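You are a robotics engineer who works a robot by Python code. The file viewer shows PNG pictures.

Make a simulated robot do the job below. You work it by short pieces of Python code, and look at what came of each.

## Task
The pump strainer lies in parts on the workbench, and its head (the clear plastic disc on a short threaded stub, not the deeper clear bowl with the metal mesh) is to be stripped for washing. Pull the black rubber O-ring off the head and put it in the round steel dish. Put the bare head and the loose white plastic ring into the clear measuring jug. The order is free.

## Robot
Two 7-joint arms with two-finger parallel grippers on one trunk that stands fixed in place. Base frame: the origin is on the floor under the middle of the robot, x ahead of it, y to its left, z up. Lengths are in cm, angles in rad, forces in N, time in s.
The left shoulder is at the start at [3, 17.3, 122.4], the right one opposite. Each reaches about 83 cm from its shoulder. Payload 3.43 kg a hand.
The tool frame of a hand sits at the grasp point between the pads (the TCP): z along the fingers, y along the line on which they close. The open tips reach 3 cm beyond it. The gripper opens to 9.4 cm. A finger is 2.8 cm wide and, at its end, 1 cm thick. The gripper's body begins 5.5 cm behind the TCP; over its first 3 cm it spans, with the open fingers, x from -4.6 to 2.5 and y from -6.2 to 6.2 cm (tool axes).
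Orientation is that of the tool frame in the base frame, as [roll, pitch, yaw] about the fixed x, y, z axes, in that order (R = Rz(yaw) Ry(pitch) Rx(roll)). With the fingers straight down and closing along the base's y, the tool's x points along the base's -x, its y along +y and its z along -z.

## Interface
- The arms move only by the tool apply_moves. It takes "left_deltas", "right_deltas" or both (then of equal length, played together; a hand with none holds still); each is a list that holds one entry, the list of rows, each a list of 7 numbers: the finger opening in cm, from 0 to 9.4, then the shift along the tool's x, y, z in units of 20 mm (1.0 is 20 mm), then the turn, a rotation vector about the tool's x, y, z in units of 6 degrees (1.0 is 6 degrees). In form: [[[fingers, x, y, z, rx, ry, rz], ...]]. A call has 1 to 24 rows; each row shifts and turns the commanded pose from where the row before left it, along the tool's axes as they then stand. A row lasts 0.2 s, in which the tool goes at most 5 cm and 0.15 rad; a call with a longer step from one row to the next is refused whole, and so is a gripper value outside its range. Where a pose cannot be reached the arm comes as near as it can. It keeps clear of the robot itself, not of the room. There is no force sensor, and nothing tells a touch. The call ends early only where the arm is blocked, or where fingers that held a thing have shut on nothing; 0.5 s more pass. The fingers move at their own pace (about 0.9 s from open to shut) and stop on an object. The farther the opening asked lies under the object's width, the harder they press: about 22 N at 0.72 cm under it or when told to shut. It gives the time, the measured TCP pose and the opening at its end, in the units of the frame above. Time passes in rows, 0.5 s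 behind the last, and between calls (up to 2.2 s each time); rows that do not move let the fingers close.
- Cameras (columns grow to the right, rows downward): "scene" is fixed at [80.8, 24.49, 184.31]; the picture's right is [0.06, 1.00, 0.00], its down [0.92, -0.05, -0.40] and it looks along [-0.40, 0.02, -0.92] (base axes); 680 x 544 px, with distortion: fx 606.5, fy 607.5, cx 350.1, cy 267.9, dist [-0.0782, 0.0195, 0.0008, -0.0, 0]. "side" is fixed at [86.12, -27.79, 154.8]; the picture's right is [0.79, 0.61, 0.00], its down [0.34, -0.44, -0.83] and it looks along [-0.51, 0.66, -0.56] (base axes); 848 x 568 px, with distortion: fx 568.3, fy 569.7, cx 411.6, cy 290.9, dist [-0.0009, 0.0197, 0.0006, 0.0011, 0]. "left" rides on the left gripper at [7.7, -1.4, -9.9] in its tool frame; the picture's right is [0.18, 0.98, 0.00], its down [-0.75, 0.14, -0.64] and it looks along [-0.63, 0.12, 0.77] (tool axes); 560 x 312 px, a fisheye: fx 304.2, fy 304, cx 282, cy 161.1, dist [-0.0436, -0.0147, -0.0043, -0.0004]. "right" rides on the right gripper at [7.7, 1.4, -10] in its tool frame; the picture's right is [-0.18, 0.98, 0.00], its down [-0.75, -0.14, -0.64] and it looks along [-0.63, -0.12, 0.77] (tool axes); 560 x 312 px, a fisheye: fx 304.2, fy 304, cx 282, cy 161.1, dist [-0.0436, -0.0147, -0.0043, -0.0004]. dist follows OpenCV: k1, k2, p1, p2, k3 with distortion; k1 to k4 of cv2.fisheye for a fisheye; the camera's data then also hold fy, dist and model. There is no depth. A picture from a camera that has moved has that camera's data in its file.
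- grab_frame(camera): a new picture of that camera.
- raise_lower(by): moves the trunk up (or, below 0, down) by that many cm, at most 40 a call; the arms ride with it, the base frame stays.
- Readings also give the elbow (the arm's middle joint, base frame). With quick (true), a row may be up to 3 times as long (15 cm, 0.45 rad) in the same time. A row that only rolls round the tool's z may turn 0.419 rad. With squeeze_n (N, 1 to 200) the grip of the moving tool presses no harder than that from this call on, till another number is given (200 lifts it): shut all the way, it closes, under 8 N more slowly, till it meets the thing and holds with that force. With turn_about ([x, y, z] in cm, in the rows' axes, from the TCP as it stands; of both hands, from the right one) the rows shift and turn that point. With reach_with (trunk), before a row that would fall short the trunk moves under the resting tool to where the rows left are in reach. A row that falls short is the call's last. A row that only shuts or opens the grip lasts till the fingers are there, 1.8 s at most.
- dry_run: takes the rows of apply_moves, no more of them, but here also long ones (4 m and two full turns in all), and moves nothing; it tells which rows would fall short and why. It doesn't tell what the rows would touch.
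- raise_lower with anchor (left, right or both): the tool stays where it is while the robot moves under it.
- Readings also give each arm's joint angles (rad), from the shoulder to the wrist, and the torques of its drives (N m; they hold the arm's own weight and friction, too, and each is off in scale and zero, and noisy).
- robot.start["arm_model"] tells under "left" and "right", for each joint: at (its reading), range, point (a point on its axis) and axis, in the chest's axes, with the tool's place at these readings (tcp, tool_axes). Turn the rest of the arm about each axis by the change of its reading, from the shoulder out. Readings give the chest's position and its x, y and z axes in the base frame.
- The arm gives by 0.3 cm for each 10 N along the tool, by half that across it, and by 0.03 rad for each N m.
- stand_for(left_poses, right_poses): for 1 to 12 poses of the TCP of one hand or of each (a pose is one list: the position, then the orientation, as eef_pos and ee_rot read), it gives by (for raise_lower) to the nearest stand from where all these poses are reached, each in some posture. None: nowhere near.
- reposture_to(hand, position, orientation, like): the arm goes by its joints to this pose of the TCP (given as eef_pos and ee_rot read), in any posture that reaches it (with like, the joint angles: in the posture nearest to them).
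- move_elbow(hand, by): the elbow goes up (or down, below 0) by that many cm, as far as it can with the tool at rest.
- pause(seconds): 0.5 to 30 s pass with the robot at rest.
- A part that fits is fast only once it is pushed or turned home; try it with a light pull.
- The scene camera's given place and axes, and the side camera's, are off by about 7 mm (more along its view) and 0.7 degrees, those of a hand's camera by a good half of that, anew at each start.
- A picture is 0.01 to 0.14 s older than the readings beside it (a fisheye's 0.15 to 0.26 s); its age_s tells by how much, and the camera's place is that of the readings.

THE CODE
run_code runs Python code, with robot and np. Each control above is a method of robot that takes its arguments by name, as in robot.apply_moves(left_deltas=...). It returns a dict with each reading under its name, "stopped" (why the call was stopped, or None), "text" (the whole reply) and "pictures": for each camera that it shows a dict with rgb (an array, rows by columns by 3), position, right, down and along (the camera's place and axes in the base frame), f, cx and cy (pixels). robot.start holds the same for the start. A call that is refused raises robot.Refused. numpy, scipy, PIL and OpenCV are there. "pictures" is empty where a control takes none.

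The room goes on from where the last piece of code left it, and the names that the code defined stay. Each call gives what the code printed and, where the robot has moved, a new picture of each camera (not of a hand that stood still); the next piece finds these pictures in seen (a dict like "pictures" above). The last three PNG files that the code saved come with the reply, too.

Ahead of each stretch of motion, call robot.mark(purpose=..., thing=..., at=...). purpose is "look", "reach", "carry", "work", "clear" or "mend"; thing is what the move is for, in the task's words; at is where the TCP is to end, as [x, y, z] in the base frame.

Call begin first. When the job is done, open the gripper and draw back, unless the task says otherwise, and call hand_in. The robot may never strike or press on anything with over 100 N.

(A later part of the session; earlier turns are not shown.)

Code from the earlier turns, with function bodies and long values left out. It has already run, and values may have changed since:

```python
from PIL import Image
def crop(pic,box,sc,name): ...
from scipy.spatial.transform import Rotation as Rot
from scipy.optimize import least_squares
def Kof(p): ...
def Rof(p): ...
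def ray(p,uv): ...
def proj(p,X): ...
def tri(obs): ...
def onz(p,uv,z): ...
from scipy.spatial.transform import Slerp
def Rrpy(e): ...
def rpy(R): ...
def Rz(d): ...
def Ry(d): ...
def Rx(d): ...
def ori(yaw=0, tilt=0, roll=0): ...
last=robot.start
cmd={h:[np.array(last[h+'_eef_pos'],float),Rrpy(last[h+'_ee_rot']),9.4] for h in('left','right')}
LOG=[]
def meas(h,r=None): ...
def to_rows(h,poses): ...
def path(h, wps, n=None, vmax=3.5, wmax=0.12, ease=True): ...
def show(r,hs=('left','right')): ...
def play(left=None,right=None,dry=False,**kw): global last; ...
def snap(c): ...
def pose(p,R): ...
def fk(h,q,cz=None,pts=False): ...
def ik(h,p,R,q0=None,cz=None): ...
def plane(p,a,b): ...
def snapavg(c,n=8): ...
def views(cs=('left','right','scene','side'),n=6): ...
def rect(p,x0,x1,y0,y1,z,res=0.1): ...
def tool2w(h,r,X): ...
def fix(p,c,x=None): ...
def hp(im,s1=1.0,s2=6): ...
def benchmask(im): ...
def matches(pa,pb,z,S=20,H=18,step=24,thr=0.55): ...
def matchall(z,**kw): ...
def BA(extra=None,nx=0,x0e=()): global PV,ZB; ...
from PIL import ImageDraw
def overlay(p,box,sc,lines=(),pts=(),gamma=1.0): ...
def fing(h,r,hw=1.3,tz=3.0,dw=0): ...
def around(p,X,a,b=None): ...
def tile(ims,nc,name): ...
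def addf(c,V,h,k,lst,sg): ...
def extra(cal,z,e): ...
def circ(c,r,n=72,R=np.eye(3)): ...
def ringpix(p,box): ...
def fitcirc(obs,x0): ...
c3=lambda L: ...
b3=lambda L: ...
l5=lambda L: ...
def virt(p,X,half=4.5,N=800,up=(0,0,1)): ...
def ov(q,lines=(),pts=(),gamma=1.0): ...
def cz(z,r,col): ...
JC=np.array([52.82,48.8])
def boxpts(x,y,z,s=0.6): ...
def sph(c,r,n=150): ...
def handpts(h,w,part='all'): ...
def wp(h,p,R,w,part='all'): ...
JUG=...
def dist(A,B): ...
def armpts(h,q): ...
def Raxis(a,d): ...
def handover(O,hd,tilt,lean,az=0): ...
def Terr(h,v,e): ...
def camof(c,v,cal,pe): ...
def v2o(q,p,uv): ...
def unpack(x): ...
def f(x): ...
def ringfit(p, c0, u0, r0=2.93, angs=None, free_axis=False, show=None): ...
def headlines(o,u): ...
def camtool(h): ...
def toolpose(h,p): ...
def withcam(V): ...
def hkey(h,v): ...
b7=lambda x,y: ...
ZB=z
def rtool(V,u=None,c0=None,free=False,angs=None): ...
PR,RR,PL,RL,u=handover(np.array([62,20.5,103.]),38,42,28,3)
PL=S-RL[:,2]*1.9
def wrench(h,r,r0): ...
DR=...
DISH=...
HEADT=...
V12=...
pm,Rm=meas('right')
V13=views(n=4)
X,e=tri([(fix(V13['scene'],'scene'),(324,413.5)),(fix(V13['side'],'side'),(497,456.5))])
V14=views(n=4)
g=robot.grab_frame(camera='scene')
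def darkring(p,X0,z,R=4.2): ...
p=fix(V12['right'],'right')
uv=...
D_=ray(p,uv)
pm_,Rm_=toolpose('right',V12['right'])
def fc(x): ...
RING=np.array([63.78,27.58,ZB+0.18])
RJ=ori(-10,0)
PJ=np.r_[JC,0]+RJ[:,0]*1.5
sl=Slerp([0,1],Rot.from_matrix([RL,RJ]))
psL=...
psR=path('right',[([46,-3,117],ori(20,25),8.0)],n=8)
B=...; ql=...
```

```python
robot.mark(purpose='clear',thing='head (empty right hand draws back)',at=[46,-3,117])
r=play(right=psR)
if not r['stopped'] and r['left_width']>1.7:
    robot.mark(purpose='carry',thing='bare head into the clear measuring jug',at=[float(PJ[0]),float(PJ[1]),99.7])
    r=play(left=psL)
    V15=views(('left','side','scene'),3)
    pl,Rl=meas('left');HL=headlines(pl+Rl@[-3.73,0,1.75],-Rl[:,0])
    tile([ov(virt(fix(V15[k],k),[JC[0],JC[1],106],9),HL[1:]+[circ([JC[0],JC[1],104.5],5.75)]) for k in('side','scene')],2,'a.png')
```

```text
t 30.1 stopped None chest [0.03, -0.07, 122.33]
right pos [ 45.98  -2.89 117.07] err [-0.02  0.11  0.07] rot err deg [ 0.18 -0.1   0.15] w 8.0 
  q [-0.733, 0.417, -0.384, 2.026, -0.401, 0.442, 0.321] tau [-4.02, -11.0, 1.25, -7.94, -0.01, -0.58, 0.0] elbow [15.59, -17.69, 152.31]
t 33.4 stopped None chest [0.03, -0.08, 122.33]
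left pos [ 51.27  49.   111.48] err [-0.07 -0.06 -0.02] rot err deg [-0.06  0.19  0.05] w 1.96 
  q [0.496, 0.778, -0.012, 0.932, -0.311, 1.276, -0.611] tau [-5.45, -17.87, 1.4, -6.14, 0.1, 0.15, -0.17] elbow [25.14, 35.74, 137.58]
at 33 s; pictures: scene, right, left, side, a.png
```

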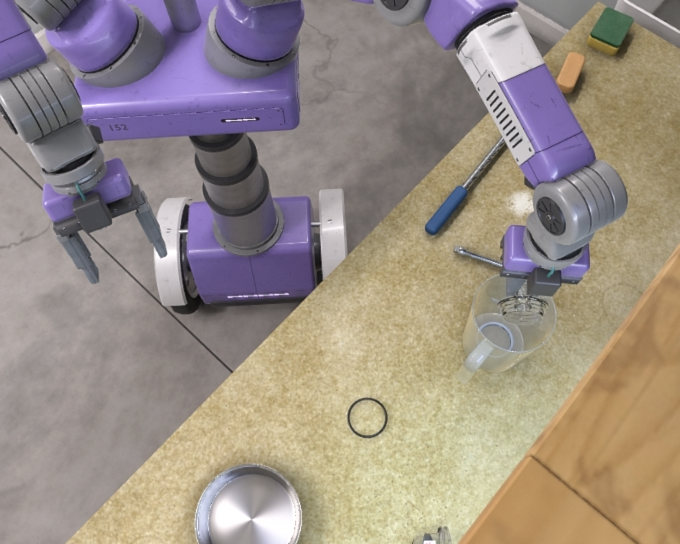

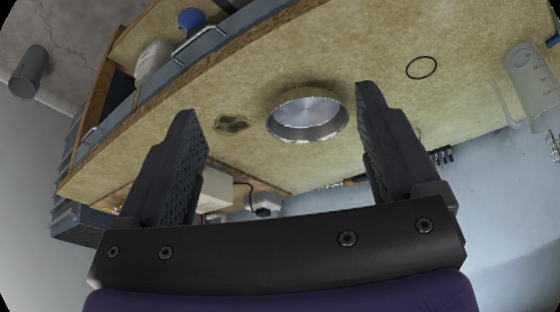

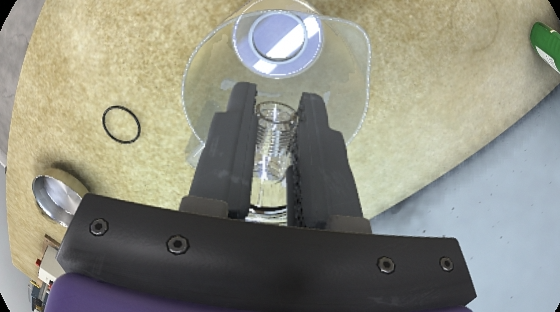

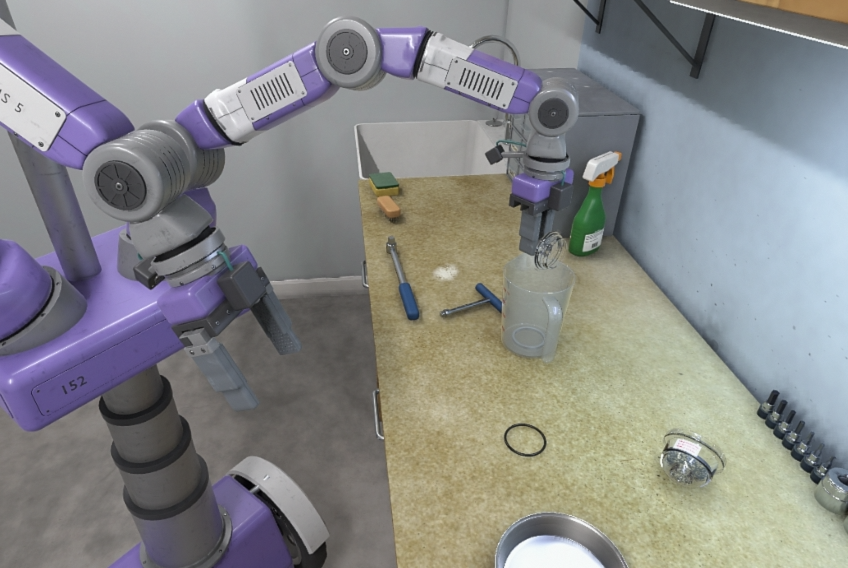

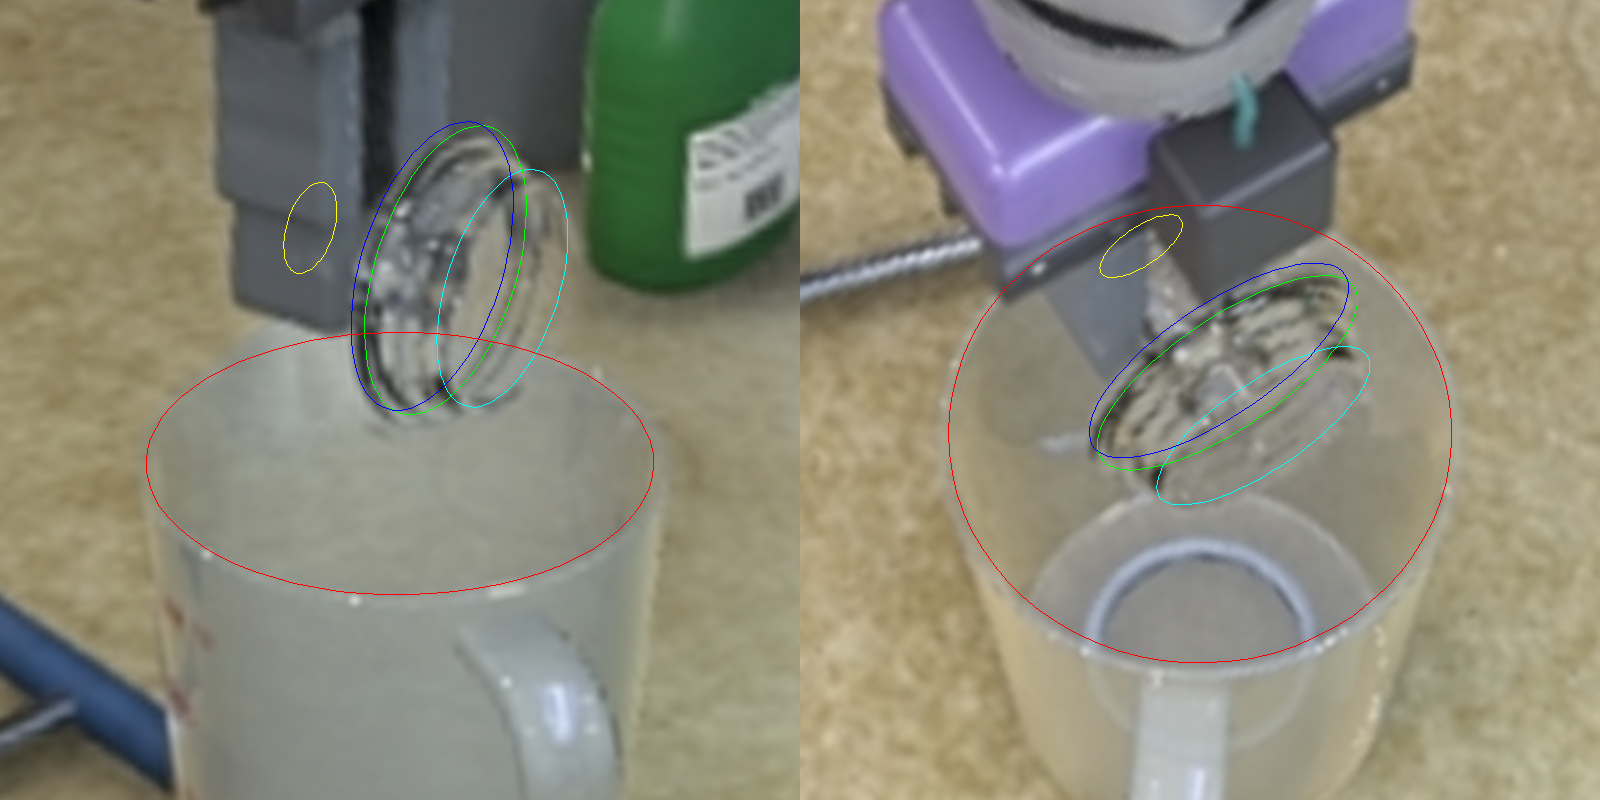

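```python
z0=last['chest position'][2]
r=robot.raise_lower(by=-9); last=r; dz=r['chest position'][2]-z0
for h in cmd: cmd[h][0]=cmd[h][0]+[0,0,dz]
show(r)
if not r['stopped'] and np.linalg.norm(meas('left')[0]-cmd['left'][0])<0.35:
    ps=path('left',[(PJ+[0,0,99.75],RJ,0)],n=3); ps+=[(ps[-1][0],RJ,3.2)]
    r=play(left=ps)
```

```text
t 35.0 stopped None chest [-0.05, 0.02, 113.52]
left pos [ 51.24  49.02 102.56] err [-0.1  -0.04 -0.13] rot err deg [0.01 0.23 0.4 ] w 1.96 
  q [0.494, 0.777, -0.016, 0.939, -0.309, 1.267, -0.602] tau [-5.06, -17.76, 1.4, -5.88, 0.14, -0.05, -0.03] elbow [25.18, 35.67, 128.69]
right pos [ 45.96  -2.98 108.04] err [-0.04  0.02 -0.15] rot err deg [ 0.1  -0.19 -0.01] w 8.0 
  q [-0.733, 0.419, -0.382, 2.025, -0.401, 0.442, 0.321] tau [-3.62, -10.23, 0.94, -7.28, -0.05, -0.77, 0.11] elbow [15.83, -17.57, 143.26]
t 36.3 stopped None chest [-0.03, 0.02, 113.51]
left pos [51.26 49.05 99.47] err [-0.08 -0.01 -0.28] rot err deg [-0.04  0.3   0.51] w 3.15 
  q [0.51, 0.81, -0.021, 0.972, -0.309, 1.201, -0.599] tau [-5.49, -18.56, 1.58, -5.69, 0.14, 0.1, -0.08] elbow [25.6, 35.58, 127.43]
at 36 s; pictures: scene, right, left, side
```

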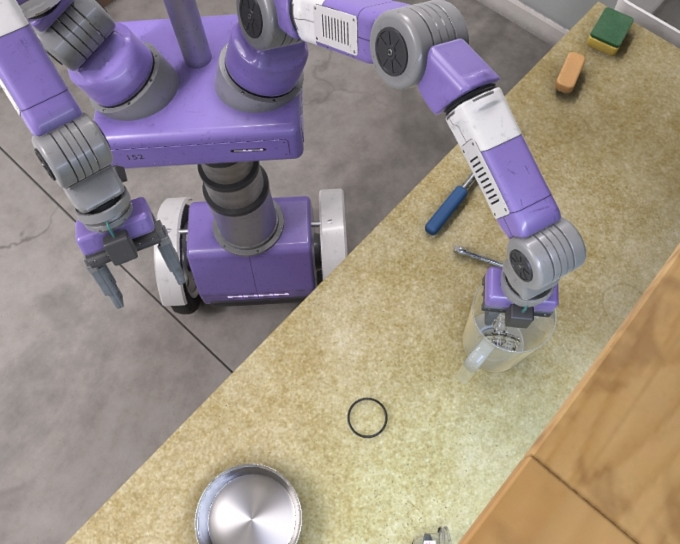

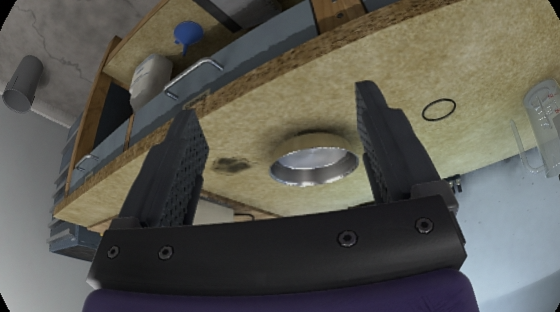

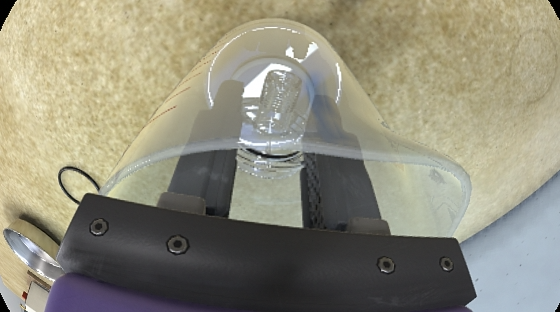

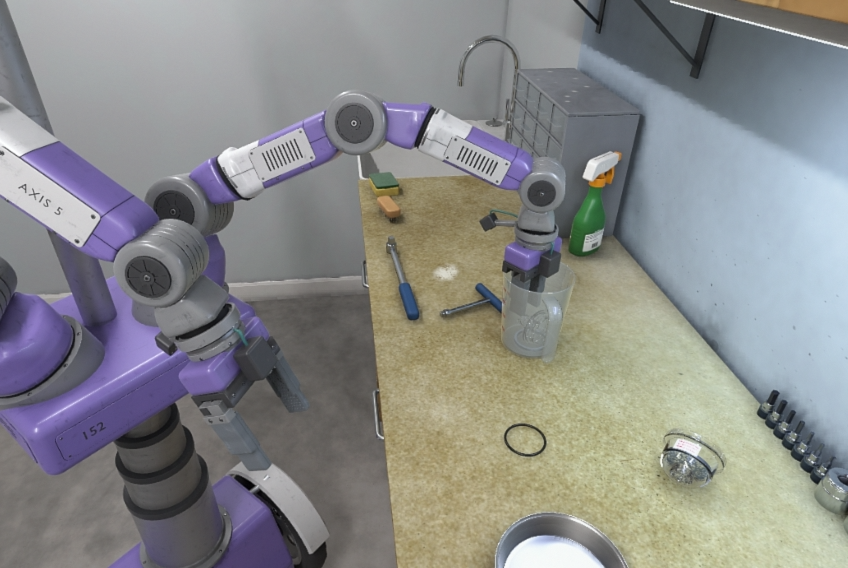

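```python
for h in cmd: cmd[h][0]=cmd[h][0]+[0,0,-0.19]
RG=ori(5,0); PG=np.r_[RING[:2]-0.1*(Rz(5)@[1,0,0])[:2],ZB+2.97]
ps=path('left',[(PJ+[0,0,109.5],RJ,3.2)],vmax=3.3)
robot.mark(purpose='clear',thing='bare head in the clear measuring jug',at=[float(x) for x in ps[-1][0]])
r=play(left=ps)
ps=path('left',[([57.5,38.5,109.7],ori(-3,0),5.5),(PG+[-1.0,1.5,10],ori(3,0),7.4),(PG+[0,0,1.6],RG,7.6)],vmax=3.3)
dd=[round(dist(wp('left',*a),JUG),1) for a in ps];print(dd)
d=play(left=ps,dry=True)
if min(dd)>1.4 and 'every row' in d['text']:
    robot.mark(purpose='mend',thing='pick up the fallen black rubber O-ring',at=[float(x) for x in PG])
    r=play(left=ps)
```

```text
t 37.7 stopped None chest [-0.03, 0.02, 113.51]
left pos [ 51.25  48.89 109.36] err [-0.09 -0.17 -0.14] rot err deg [-0.05  0.24  0.4 ] w 3.15 
  q [0.456, 0.742, -0.017, 0.782, -0.302, 1.463, -0.625] tau [-5.59, -17.52, 1.31, -6.08, 0.08, 0.15, -0.1] elbow [24.93, 34.86, 130.19]
[np.float64(2.4), np.float64(2.1), np.float64(2.1), np.float64(2.1), np.float64(2.6), np.float64(2.4), np.float64(4.4), np.float64(6.0), np.float64(7.1), np.float64(7.9), np.float64(8.4), np.float64(8.4)]
every row is in reach
t 40.6 stopped None chest [-0.04, 0.01, 113.51]
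left pos [63.62 27.74 94.44] err [-0.06  0.17 -0.17] rot err deg [0.3  0.2  0.42] w 7.44 
  q [0.129, 1.225, -0.07, 0.555, -0.295, 1.319, 0.009] tau [-7.22, -19.69, 1.26, -5.46, 0.11, 0.02, -0.12] elbow [34.16, 23.97, 119.25]
at 41 s; pictures: scene, left, side
```

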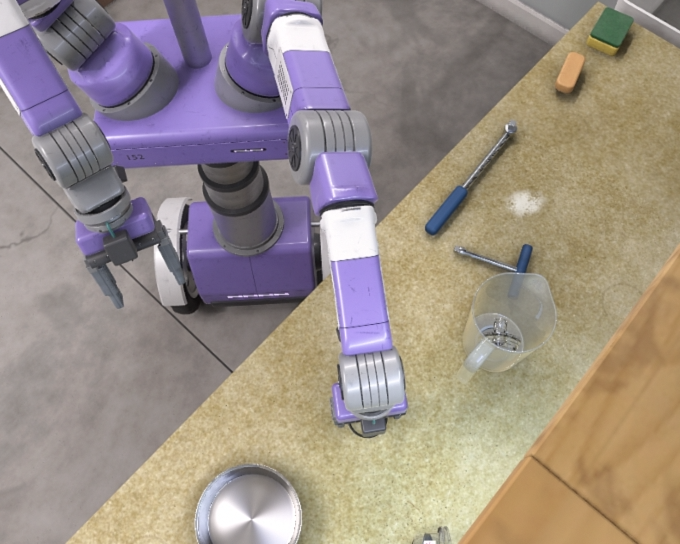

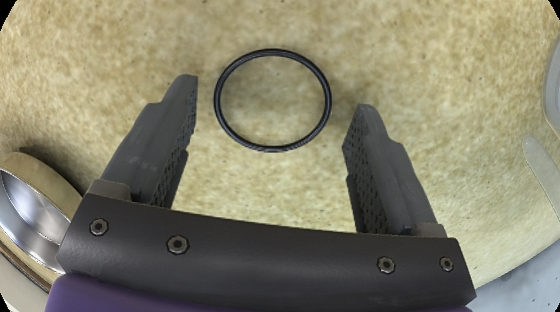

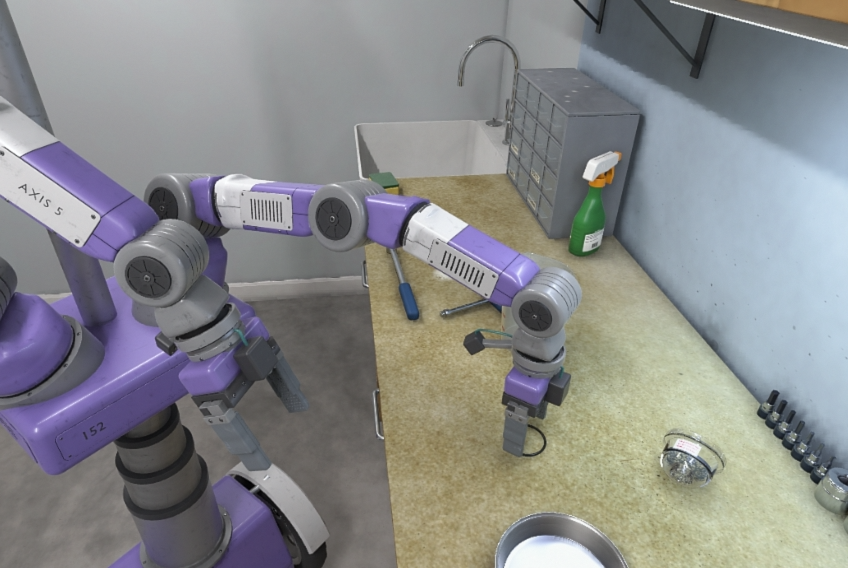

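```python
V16=views(n=6)
def ltool(V,c0,u0=(0,0,-1),free=False):
    p=fix(V['left'],'left'); pm,Rm=toolpose('left',V['left'])
    cc,uu,co=ringfit(p,pm+Rm@np.array(c0,float),Rm@np.array(u0,float),r0=2.925,free_axis=free,angs=np.arange(-180,180,4))
    print('ring',cc,uu,round(co),'in tool',Rm.T@(cc-pm),np.round(100*Rm.T@uu,1),'tool',pm); return p,cc,uu
p,cc,uu=ltool(V16,[0,0,4.25]);ltool(V16,[0,0,4.25],free=True)
print('fk',fk('left',last['left_joint angles'],113.35)[0],'cmd',cmd['left'][0])
W=withcam(V16)['r'];FL=fing('left',W,1.38,2.97,0.25)
overlay(p,(160,30,400,180),6,FL+[circ(cc,2.925)],gamma=.8).save('a.png')
tile([ov(virt(fix(V16[k],k),RING+[0,0,1],6),FL+[circ(RING,2.925)]) for k in('side','right')],2,'b.png')
```

```text
ring [63.83 27.45 90.24] [ 0. -0.  1.] -143 in tool [-0.27 -0.07  4.22] [   0.    0. -100.] tool [63.57 27.48 94.46]
ring [63.82 27.44 90.27] [ 0.01 -0.    1.  ] -143 in tool [-0.26 -0.07  4.2 ] [  -0.7    0.1 -100. ] tool [63.57 27.48 94.46]
fk [63.69 27.61 94.38] cmd [63.68 27.57 94.61]
at 41 s; pictures: a.png, b.png
```

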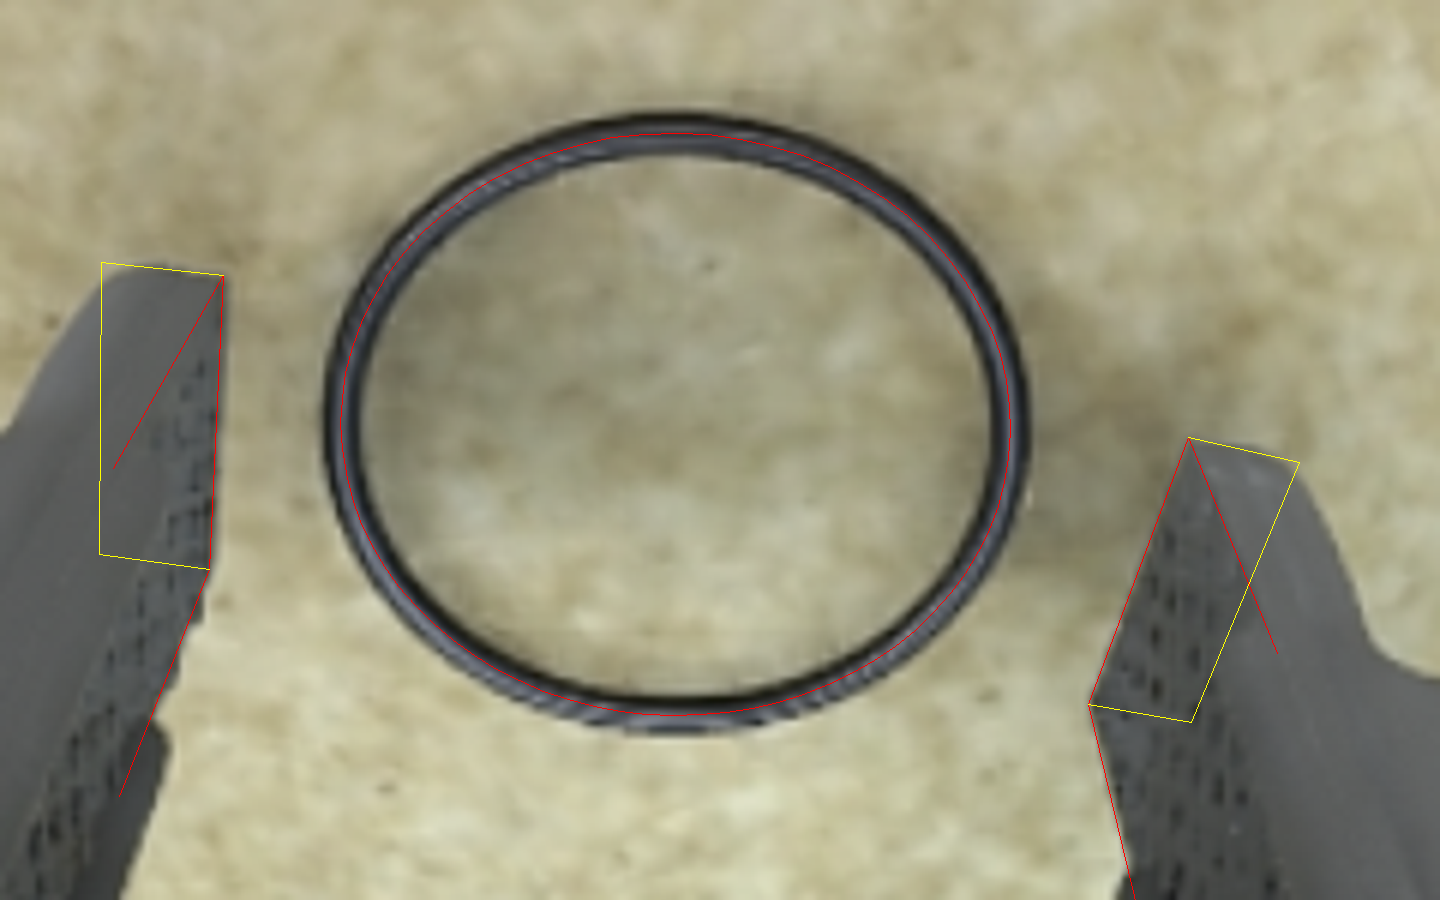

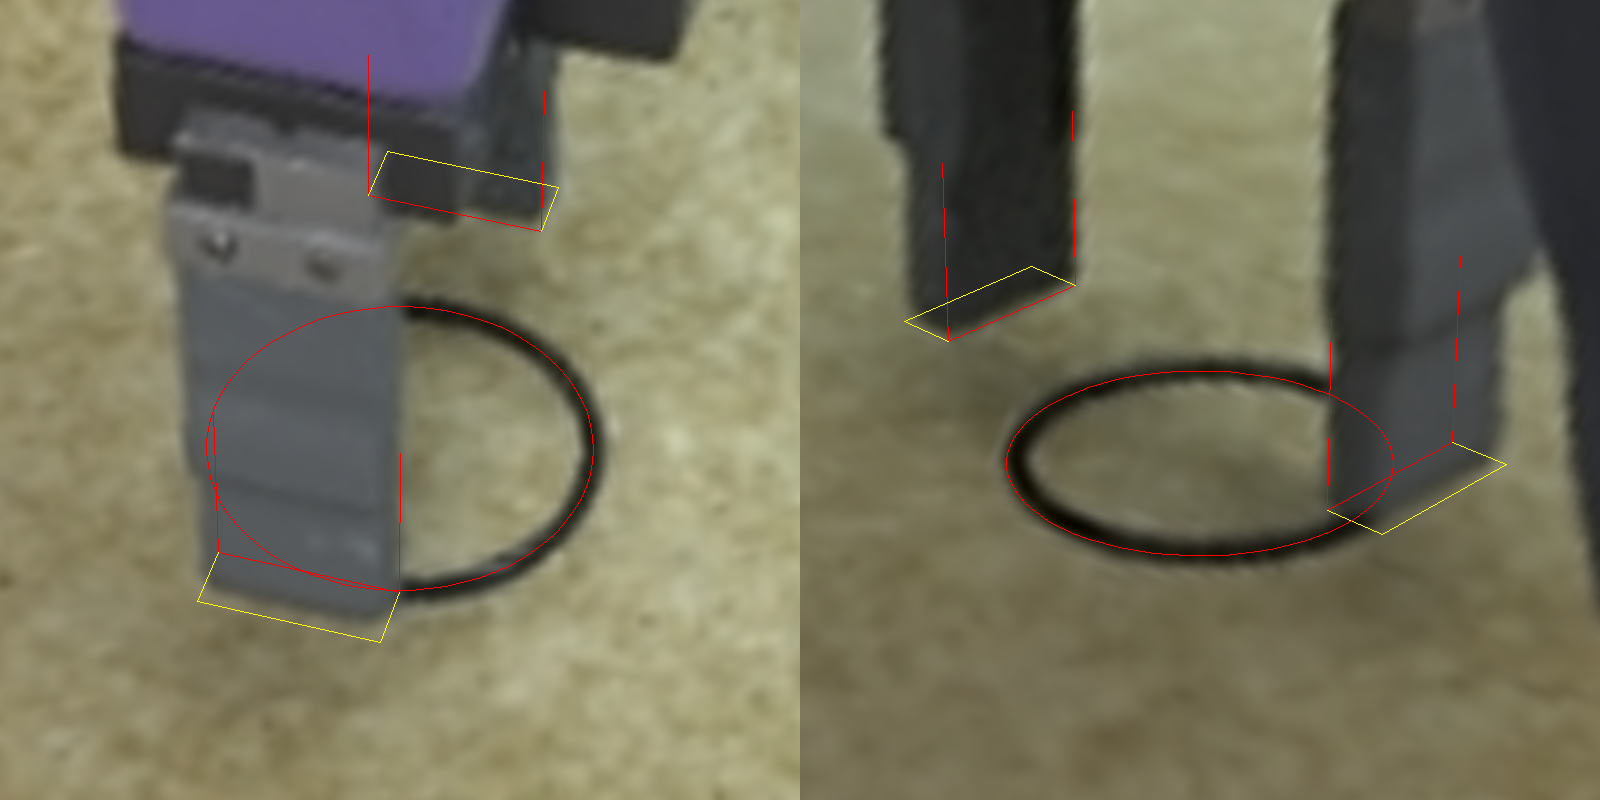

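```python
rB=last
tgt=cmd['left'][0]+RG@np.array([-0.15,-0.06,1.48])
ps=path('left',[(tgt,RG,6.9)],n=3); ps+=[(tgt,RG,0.0)]
r=play(left=ps,squeeze_n=5)
print('force',wrench('left',r,rB))
V17=views(('left','side'),4)
p,cc,uu=ltool(V17,[0,0,2.8],free=True)
W=withcam(V17)['r'];FL=fing('left',W,1.38,2.97,0.25)
overlay(p,(160,30,400,180),6,FL+[circ(cc,2.925)],gamma=.8).save('a.png')
```

```text
t 42.9 stopped None chest [-0.02, 0.01, 113.51]
left pos [63.98 27.51 93.15] err [ 0.14 -0.01  0.02] rot err deg [0.26 0.08 0.31] w 5.11 
  q [0.138, 1.264, -0.07, 0.522, -0.293, 1.312, 0.005] tau [-7.53, -18.88, 0.45, -5.74, 0.13, 0.29, -0.02] elbow [34.32, 23.6, 117.76]
force [-1.25 -0.08  0.12]
ring [64.67 27.77 88.21] [-0.34  0.17  0.93] -114 in tool [-0.89  0.27  4.76] [ 32.2  20.2 -92.5] tool [63.81 27.4  92.97]
at 43 s; pictures: scene, left, side, a.png
```

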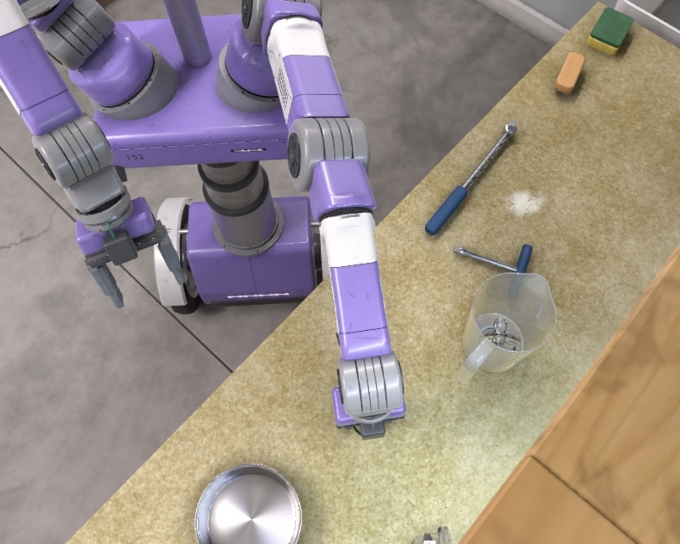

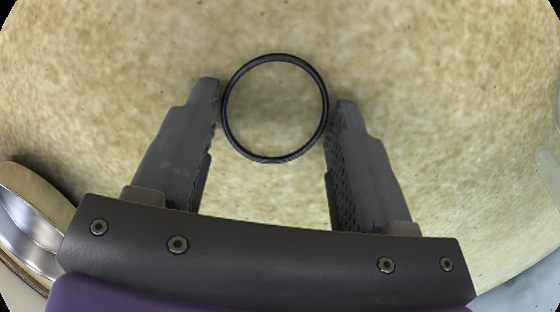

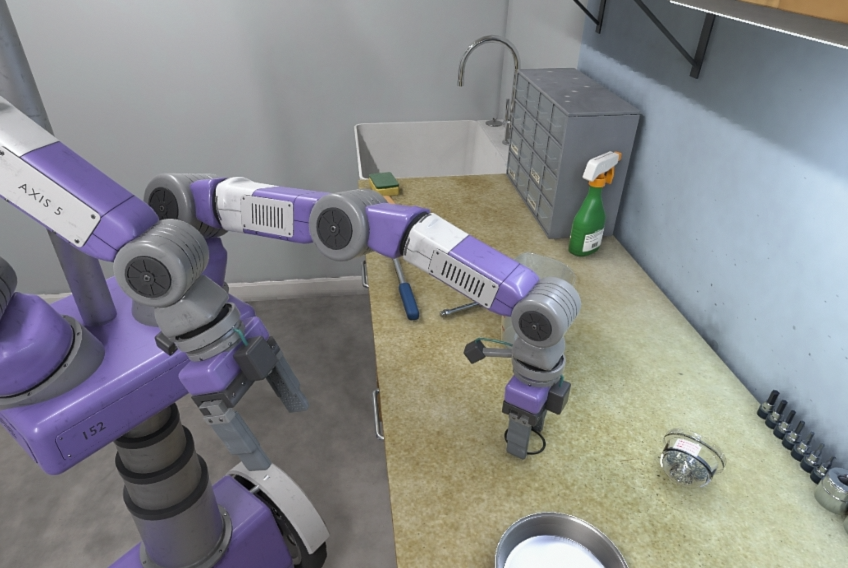

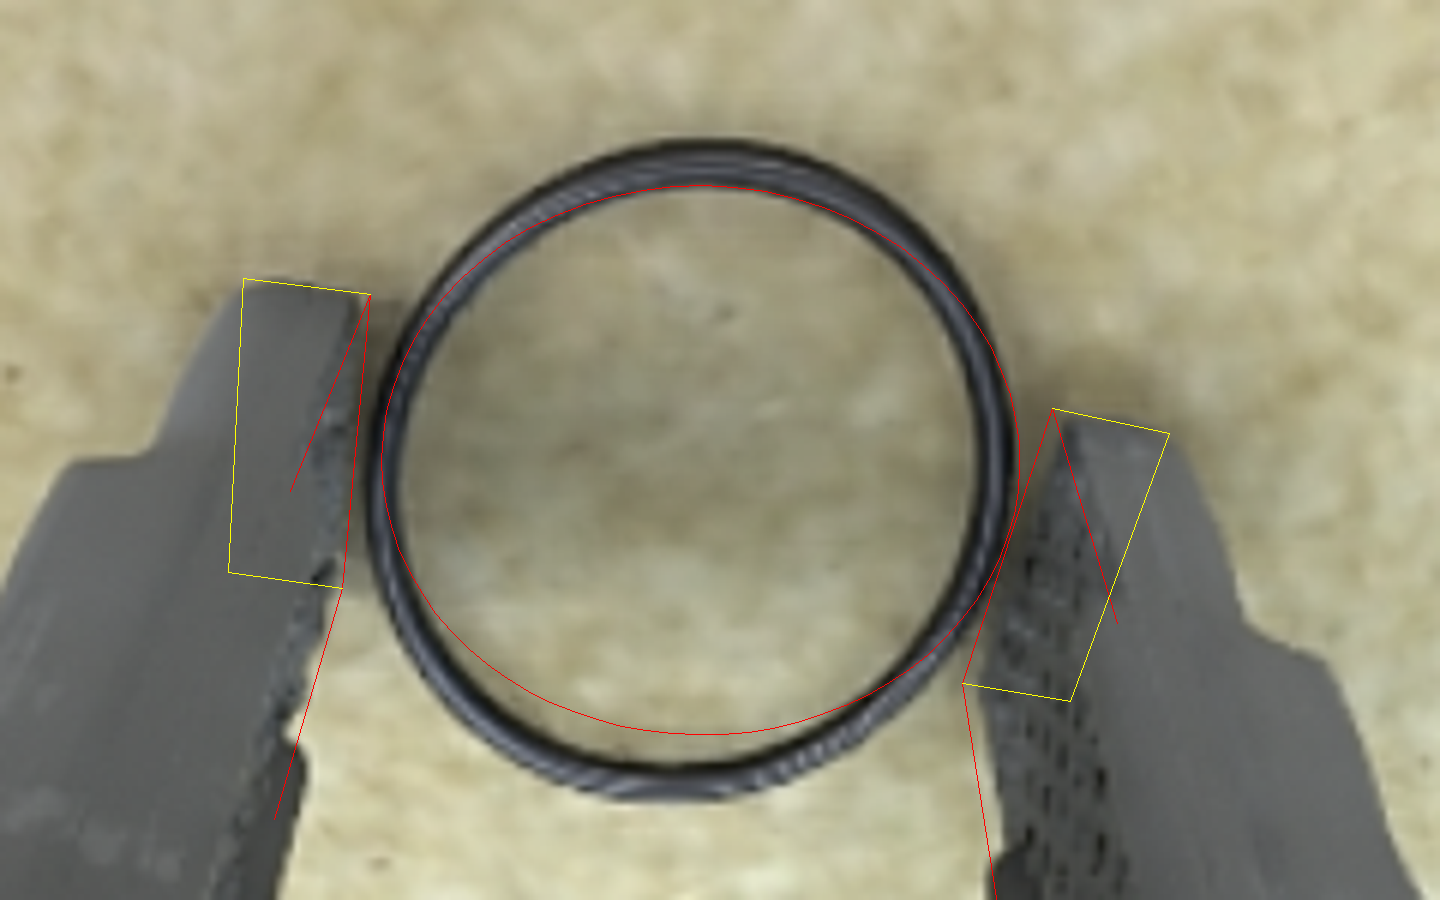

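```python
V18=views(('left','side','right'),4)
def ringshape(V):
    p=fix(V['left'],'left'); pm,Rm=toolpose('left',V['left'])
    q=dict(p);q['position']=Rm.T@(p['position']-pm)
    for k in('right','down','along'): q[k]=Rm.T@p[k]
    im=Image.fromarray(rect(q,-5,5,-5,5,2.8,0.0125)); d=ImageDraw.Draw(im)
    for k in range(11): d.line((k*80,0,k*80,800),fill='cyan');d.line((0,k*80,800,k*80),fill='cyan')
    return im
tile([ringshape(V17),ringshape(V18)],2,'a.png')
tile([ov(virt(fix(V18[k],k),RING+[0,0,1],6)) for k in('side','right')],2,'b.png')
```

```text
at 43 s; pictures: a.png, b.png
```

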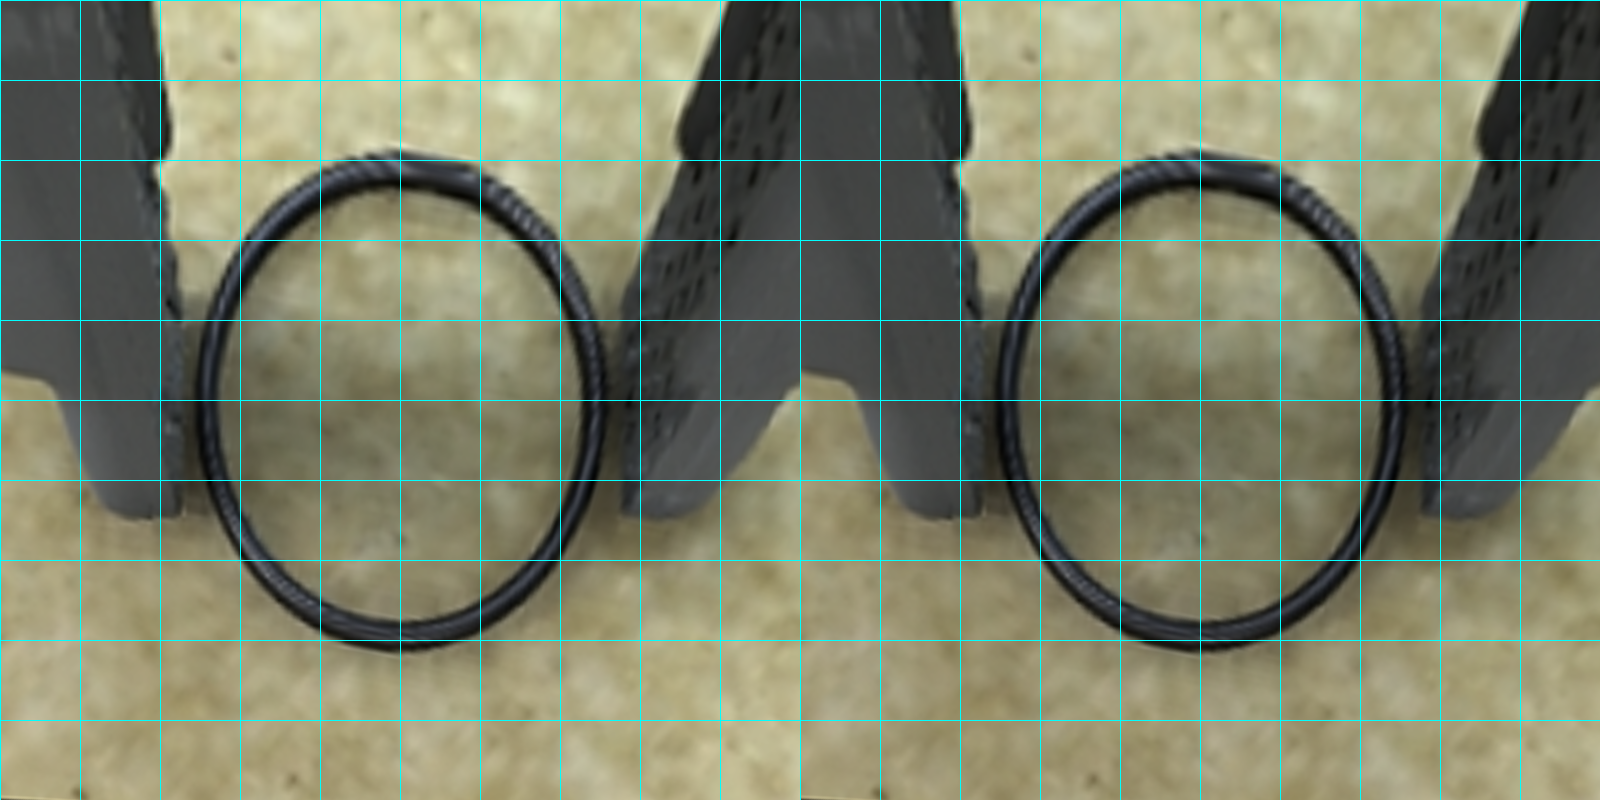

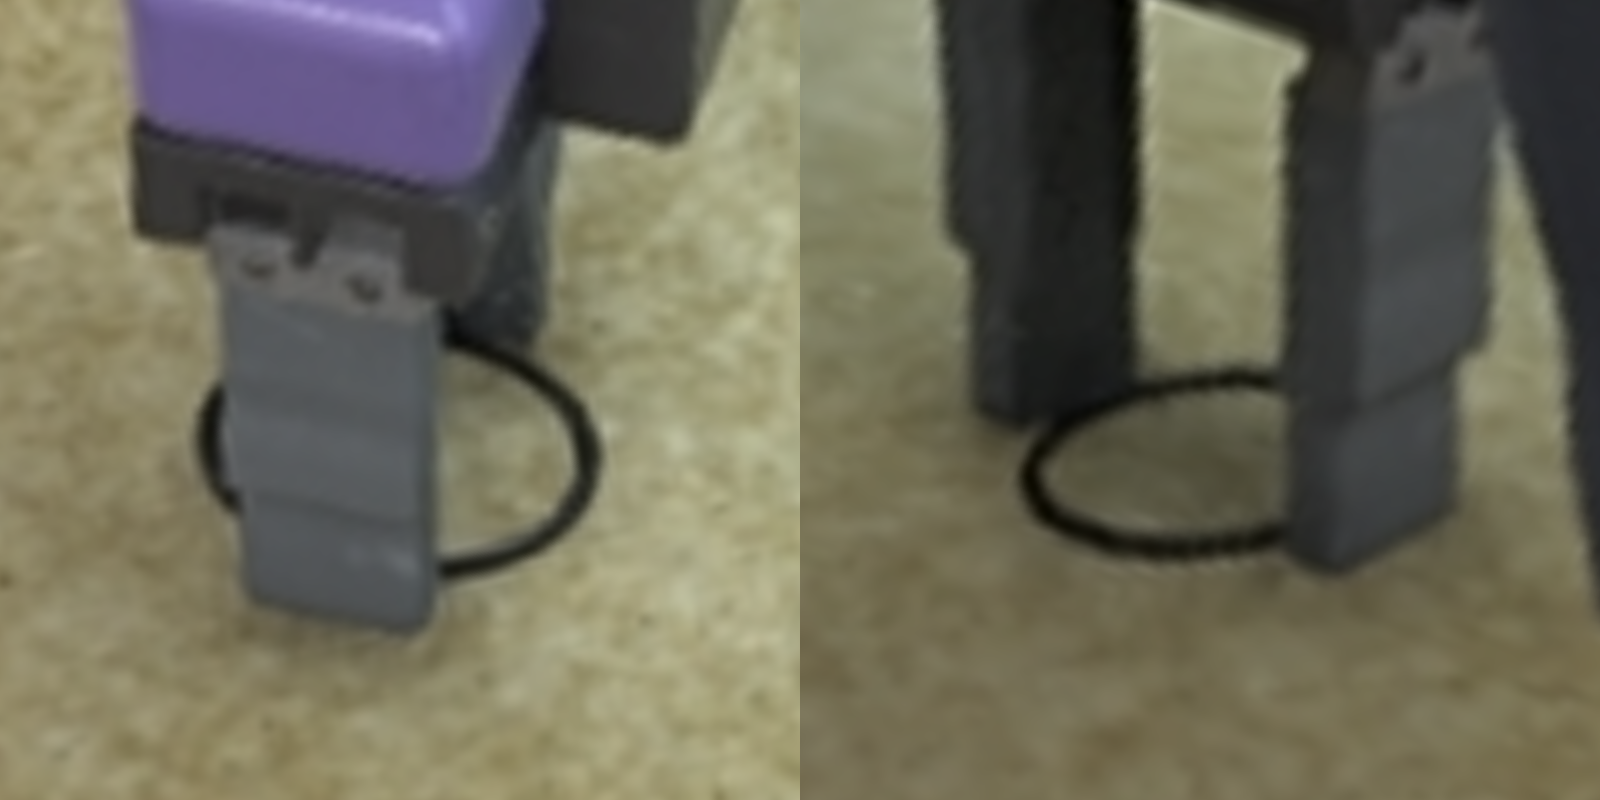

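```python
G=4.75
RDL=ori(-6,36);CTL=np.array([0,0,2.8]);ODL=np.r_[DR[:2],93.9]-0.8*(Rz(-6)@[1,0,0]);PDL=ODL-RDL@CTL
robot.mark(purpose='carry',thing='black rubber O-ring into the round steel dish',at=[float(x) for x in PDL])
r=play(left=[(tgt+[0,0,d],RG,G) for d in(0.1,0.6,1.3,1.8)])
V19=views(('left','side','right'),4)
tile([ringshape(V18),ringshape(V19)],2,'a.png')
tile([ov(virt(fix(V19[k],k),RING+[0,0,1],6)) for k in('side','right')],2,'b.png')
for t in(33,36,39):
    R=ori(-6,t);Pp=ODL-R@CTL;print(t,ik('left',Pp,R,cz=113.35),dist(wp('left',Pp,R,7.2),DISH))
```

```text
t 43.7 stopped stopped in row 3 (left hand): the held thing left the tool; the commanded pose is now the measured one chest [-0.04, 0.01, 113.51]
left pos [63.91 27.7  93.83] err [ 0.07  0.18 -1.1 ] rot err deg [0.26 0.08 0.31] w 4.55 
  q [0.133, 1.25, -0.07, 0.527, -0.293, 1.321, 0.005] tau [-7.08, -19.06, 0.81, -5.77, 0.13, 0.22, -0.07] elbow [34.84, 23.98, 118.29]
time: 43.7
left_eef_pos: [63.91, 27.7, 93.83]
left_ee_rot: [3.137, -0.001, -3.049]
left_width: 4.55
left_joint angles: [0.133, 1.25, -0.07, 0.527, -0.293, 1.321, 0.005]
left_joint torques: [-7.08, -19.06, 0.81, -5.77, 0.13, 0.22, -0.07]
left_elbow: [34.84, 23.98, 118.29]
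right_eef_pos: [46.02, -2.86, 107.97]
right_ee_rot: [3.139, 0.437, -2.793]
right_width: 8.0
right_joint angles: [-0.731, 0.419, -0.382, 2.026, -0.403, 0.44, 0.321]
right_joint torques: [-4.16, -10.47, 0.93, -7.53, -0.02, -0.7, 0.06]
right_elbow: [15.83, -17.57, 143.26]
left joints allow a turn about the tool's z of: [3.142, -3.142]
trunk travel left (down, up): [-25.2, 15.8]
chest position: [-0.04, 0.01, 113.51]
chest axes: [[1.0, 0.0, 0.0001], [0.0, 1.0, 0.0], [-0.0001, 0.0, 1.0]]
stopped in row 3 (left hand): the held thing left the tool; the commanded pose is now the measured one
33 (array([-0.11,  1.33, -0.07,  0.56, -0.36,  0.72,  0.11]), np.float64(0.0002895459669678934)) 1.2451985337686882
36 (array([-0.12,  1.27, -0.1 ,  0.72, -0.38,  0.58,  0.16]), np.float64(0.00036528113122624636)) 1.1545955361057938
39 (array([-0.14,  1.23, -0.14,  0.83, -0.38,  0.45,  0.19]), np.float64(0.00041589356280470326)) 1.0727326512663677
at 44 s; pictures: scene, left, side, a.png, b.png
```

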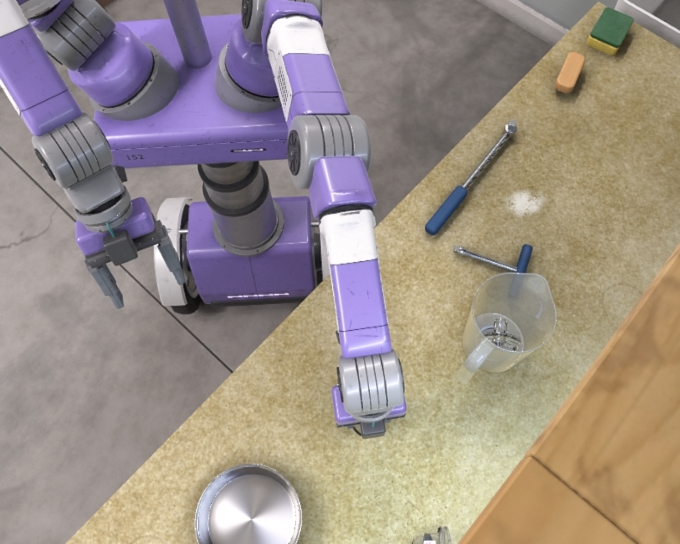

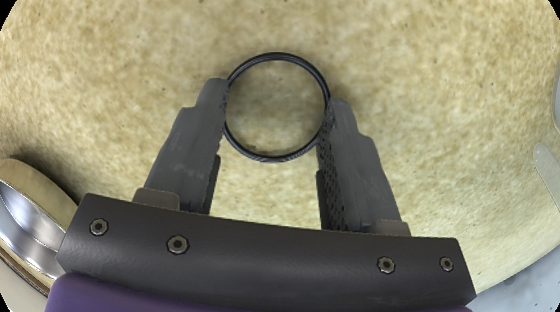

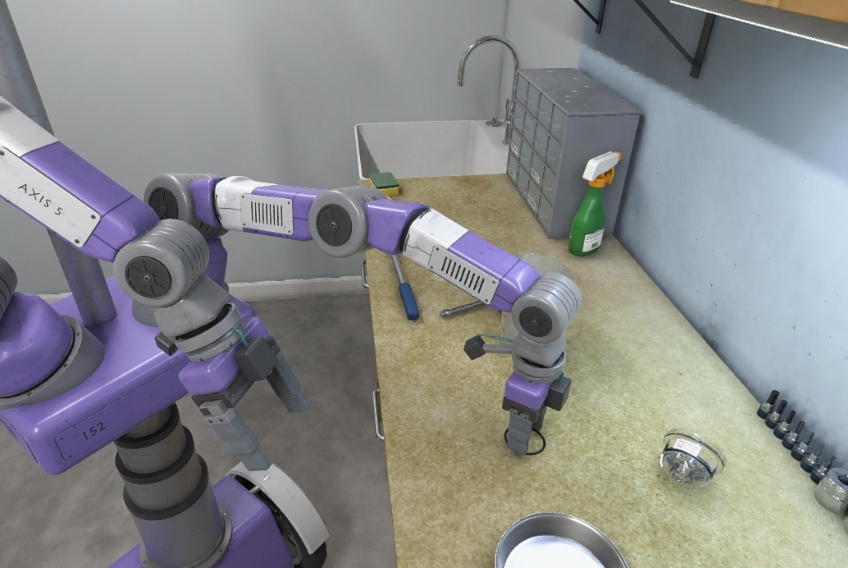

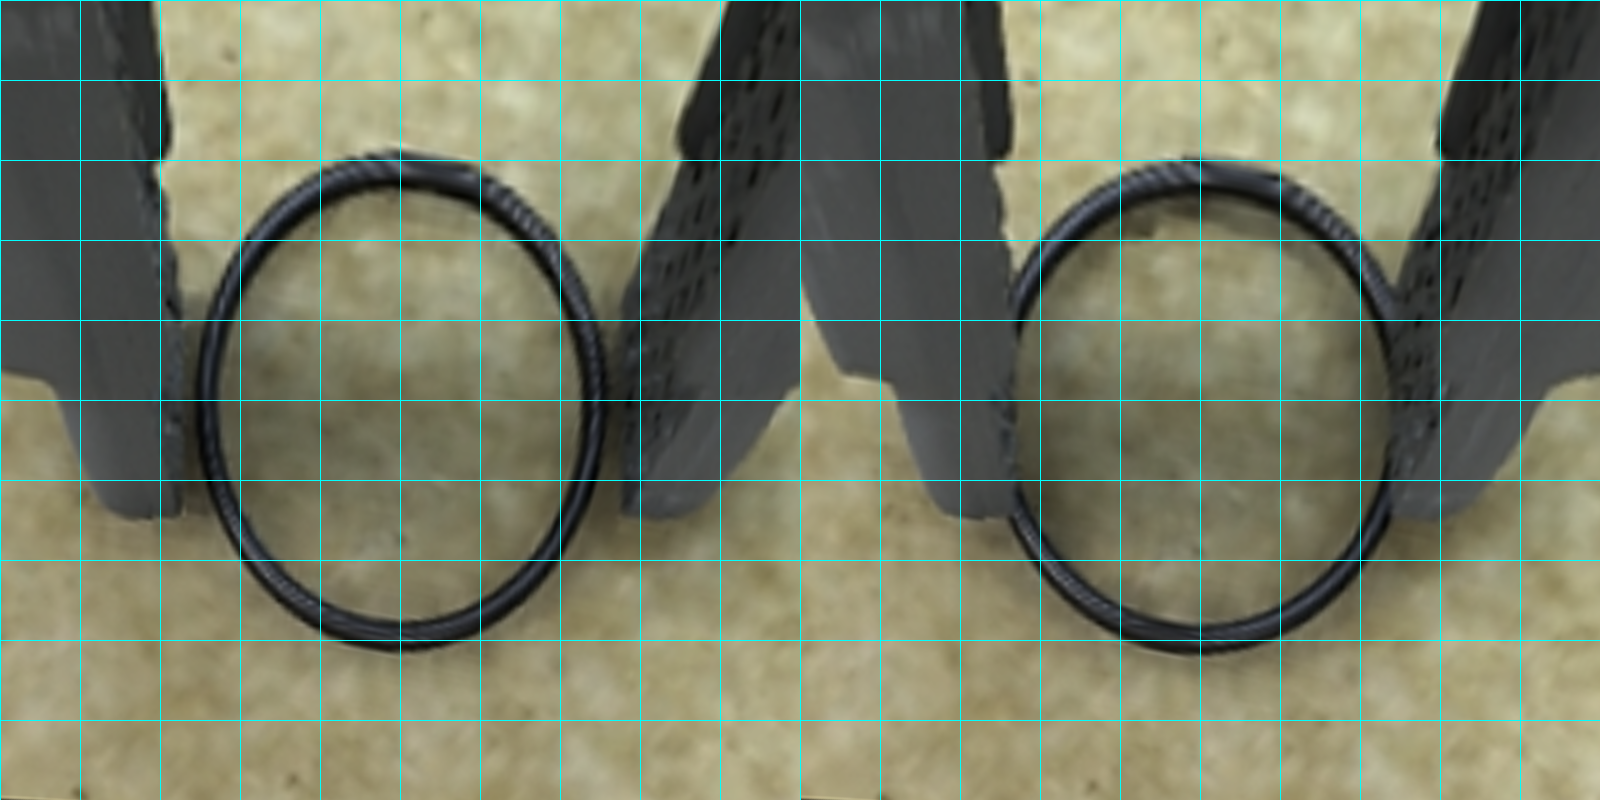

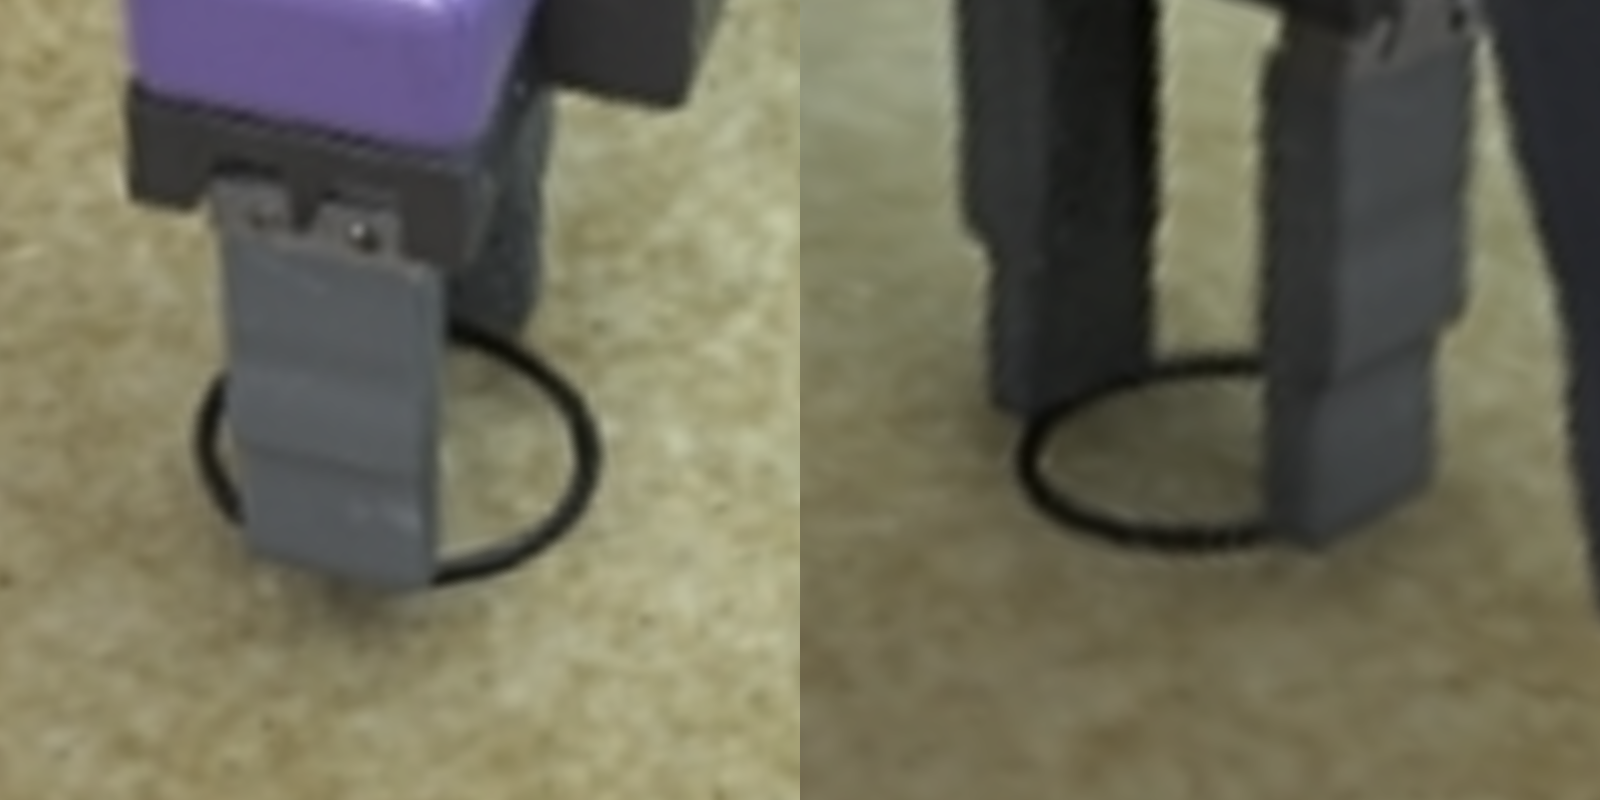

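```python
V20=views(('left','side','right','scene'),4)
tile([ringshape(V19),ringshape(V20)],2,'a.png')
tile([ov(virt(fix(V20[k],k),RING+[0,0,1],6),[circ(RING,2.925)]) for k in('side','right')],2,'b.png')
for r_ in LOG[-3:]:
    print(r_['time'],fk('left',r_['left_joint angles'],113.35)[0],r_['left_eef_pos'],r_['left_width'])
for V in(V16,V17,V19,V20): print(toolpose('left',V['left'])[0],V['left']['age_s'])
p,cc,uu=ltool(V20,[0,0,3.5])
```

```text
40.6 [63.69 27.61 94.38] [63.62, 27.74, 94.44] 7.44
42.9 [63.85 27.58 92.87] [63.98, 27.51, 93.15] 5.11
43.7 [63.85 27.55 93.65] [63.91, 27.7, 93.83] 4.55
[63.57 27.48 94.46] 0.215
[63.81 27.4  92.97] 0.217
[63.84 27.47 93.74] 0.228
[63.84 27.47 93.74] 0.228
ring [64.11 27.69 90.05] [ 0.   -0.01  1.  ] -45 in tool [-0.3   0.17  3.7 ] [   0.    0. -100.] tool [63.84 27.47 93.74]
at 44 s; pictures: a.png, b.png
```

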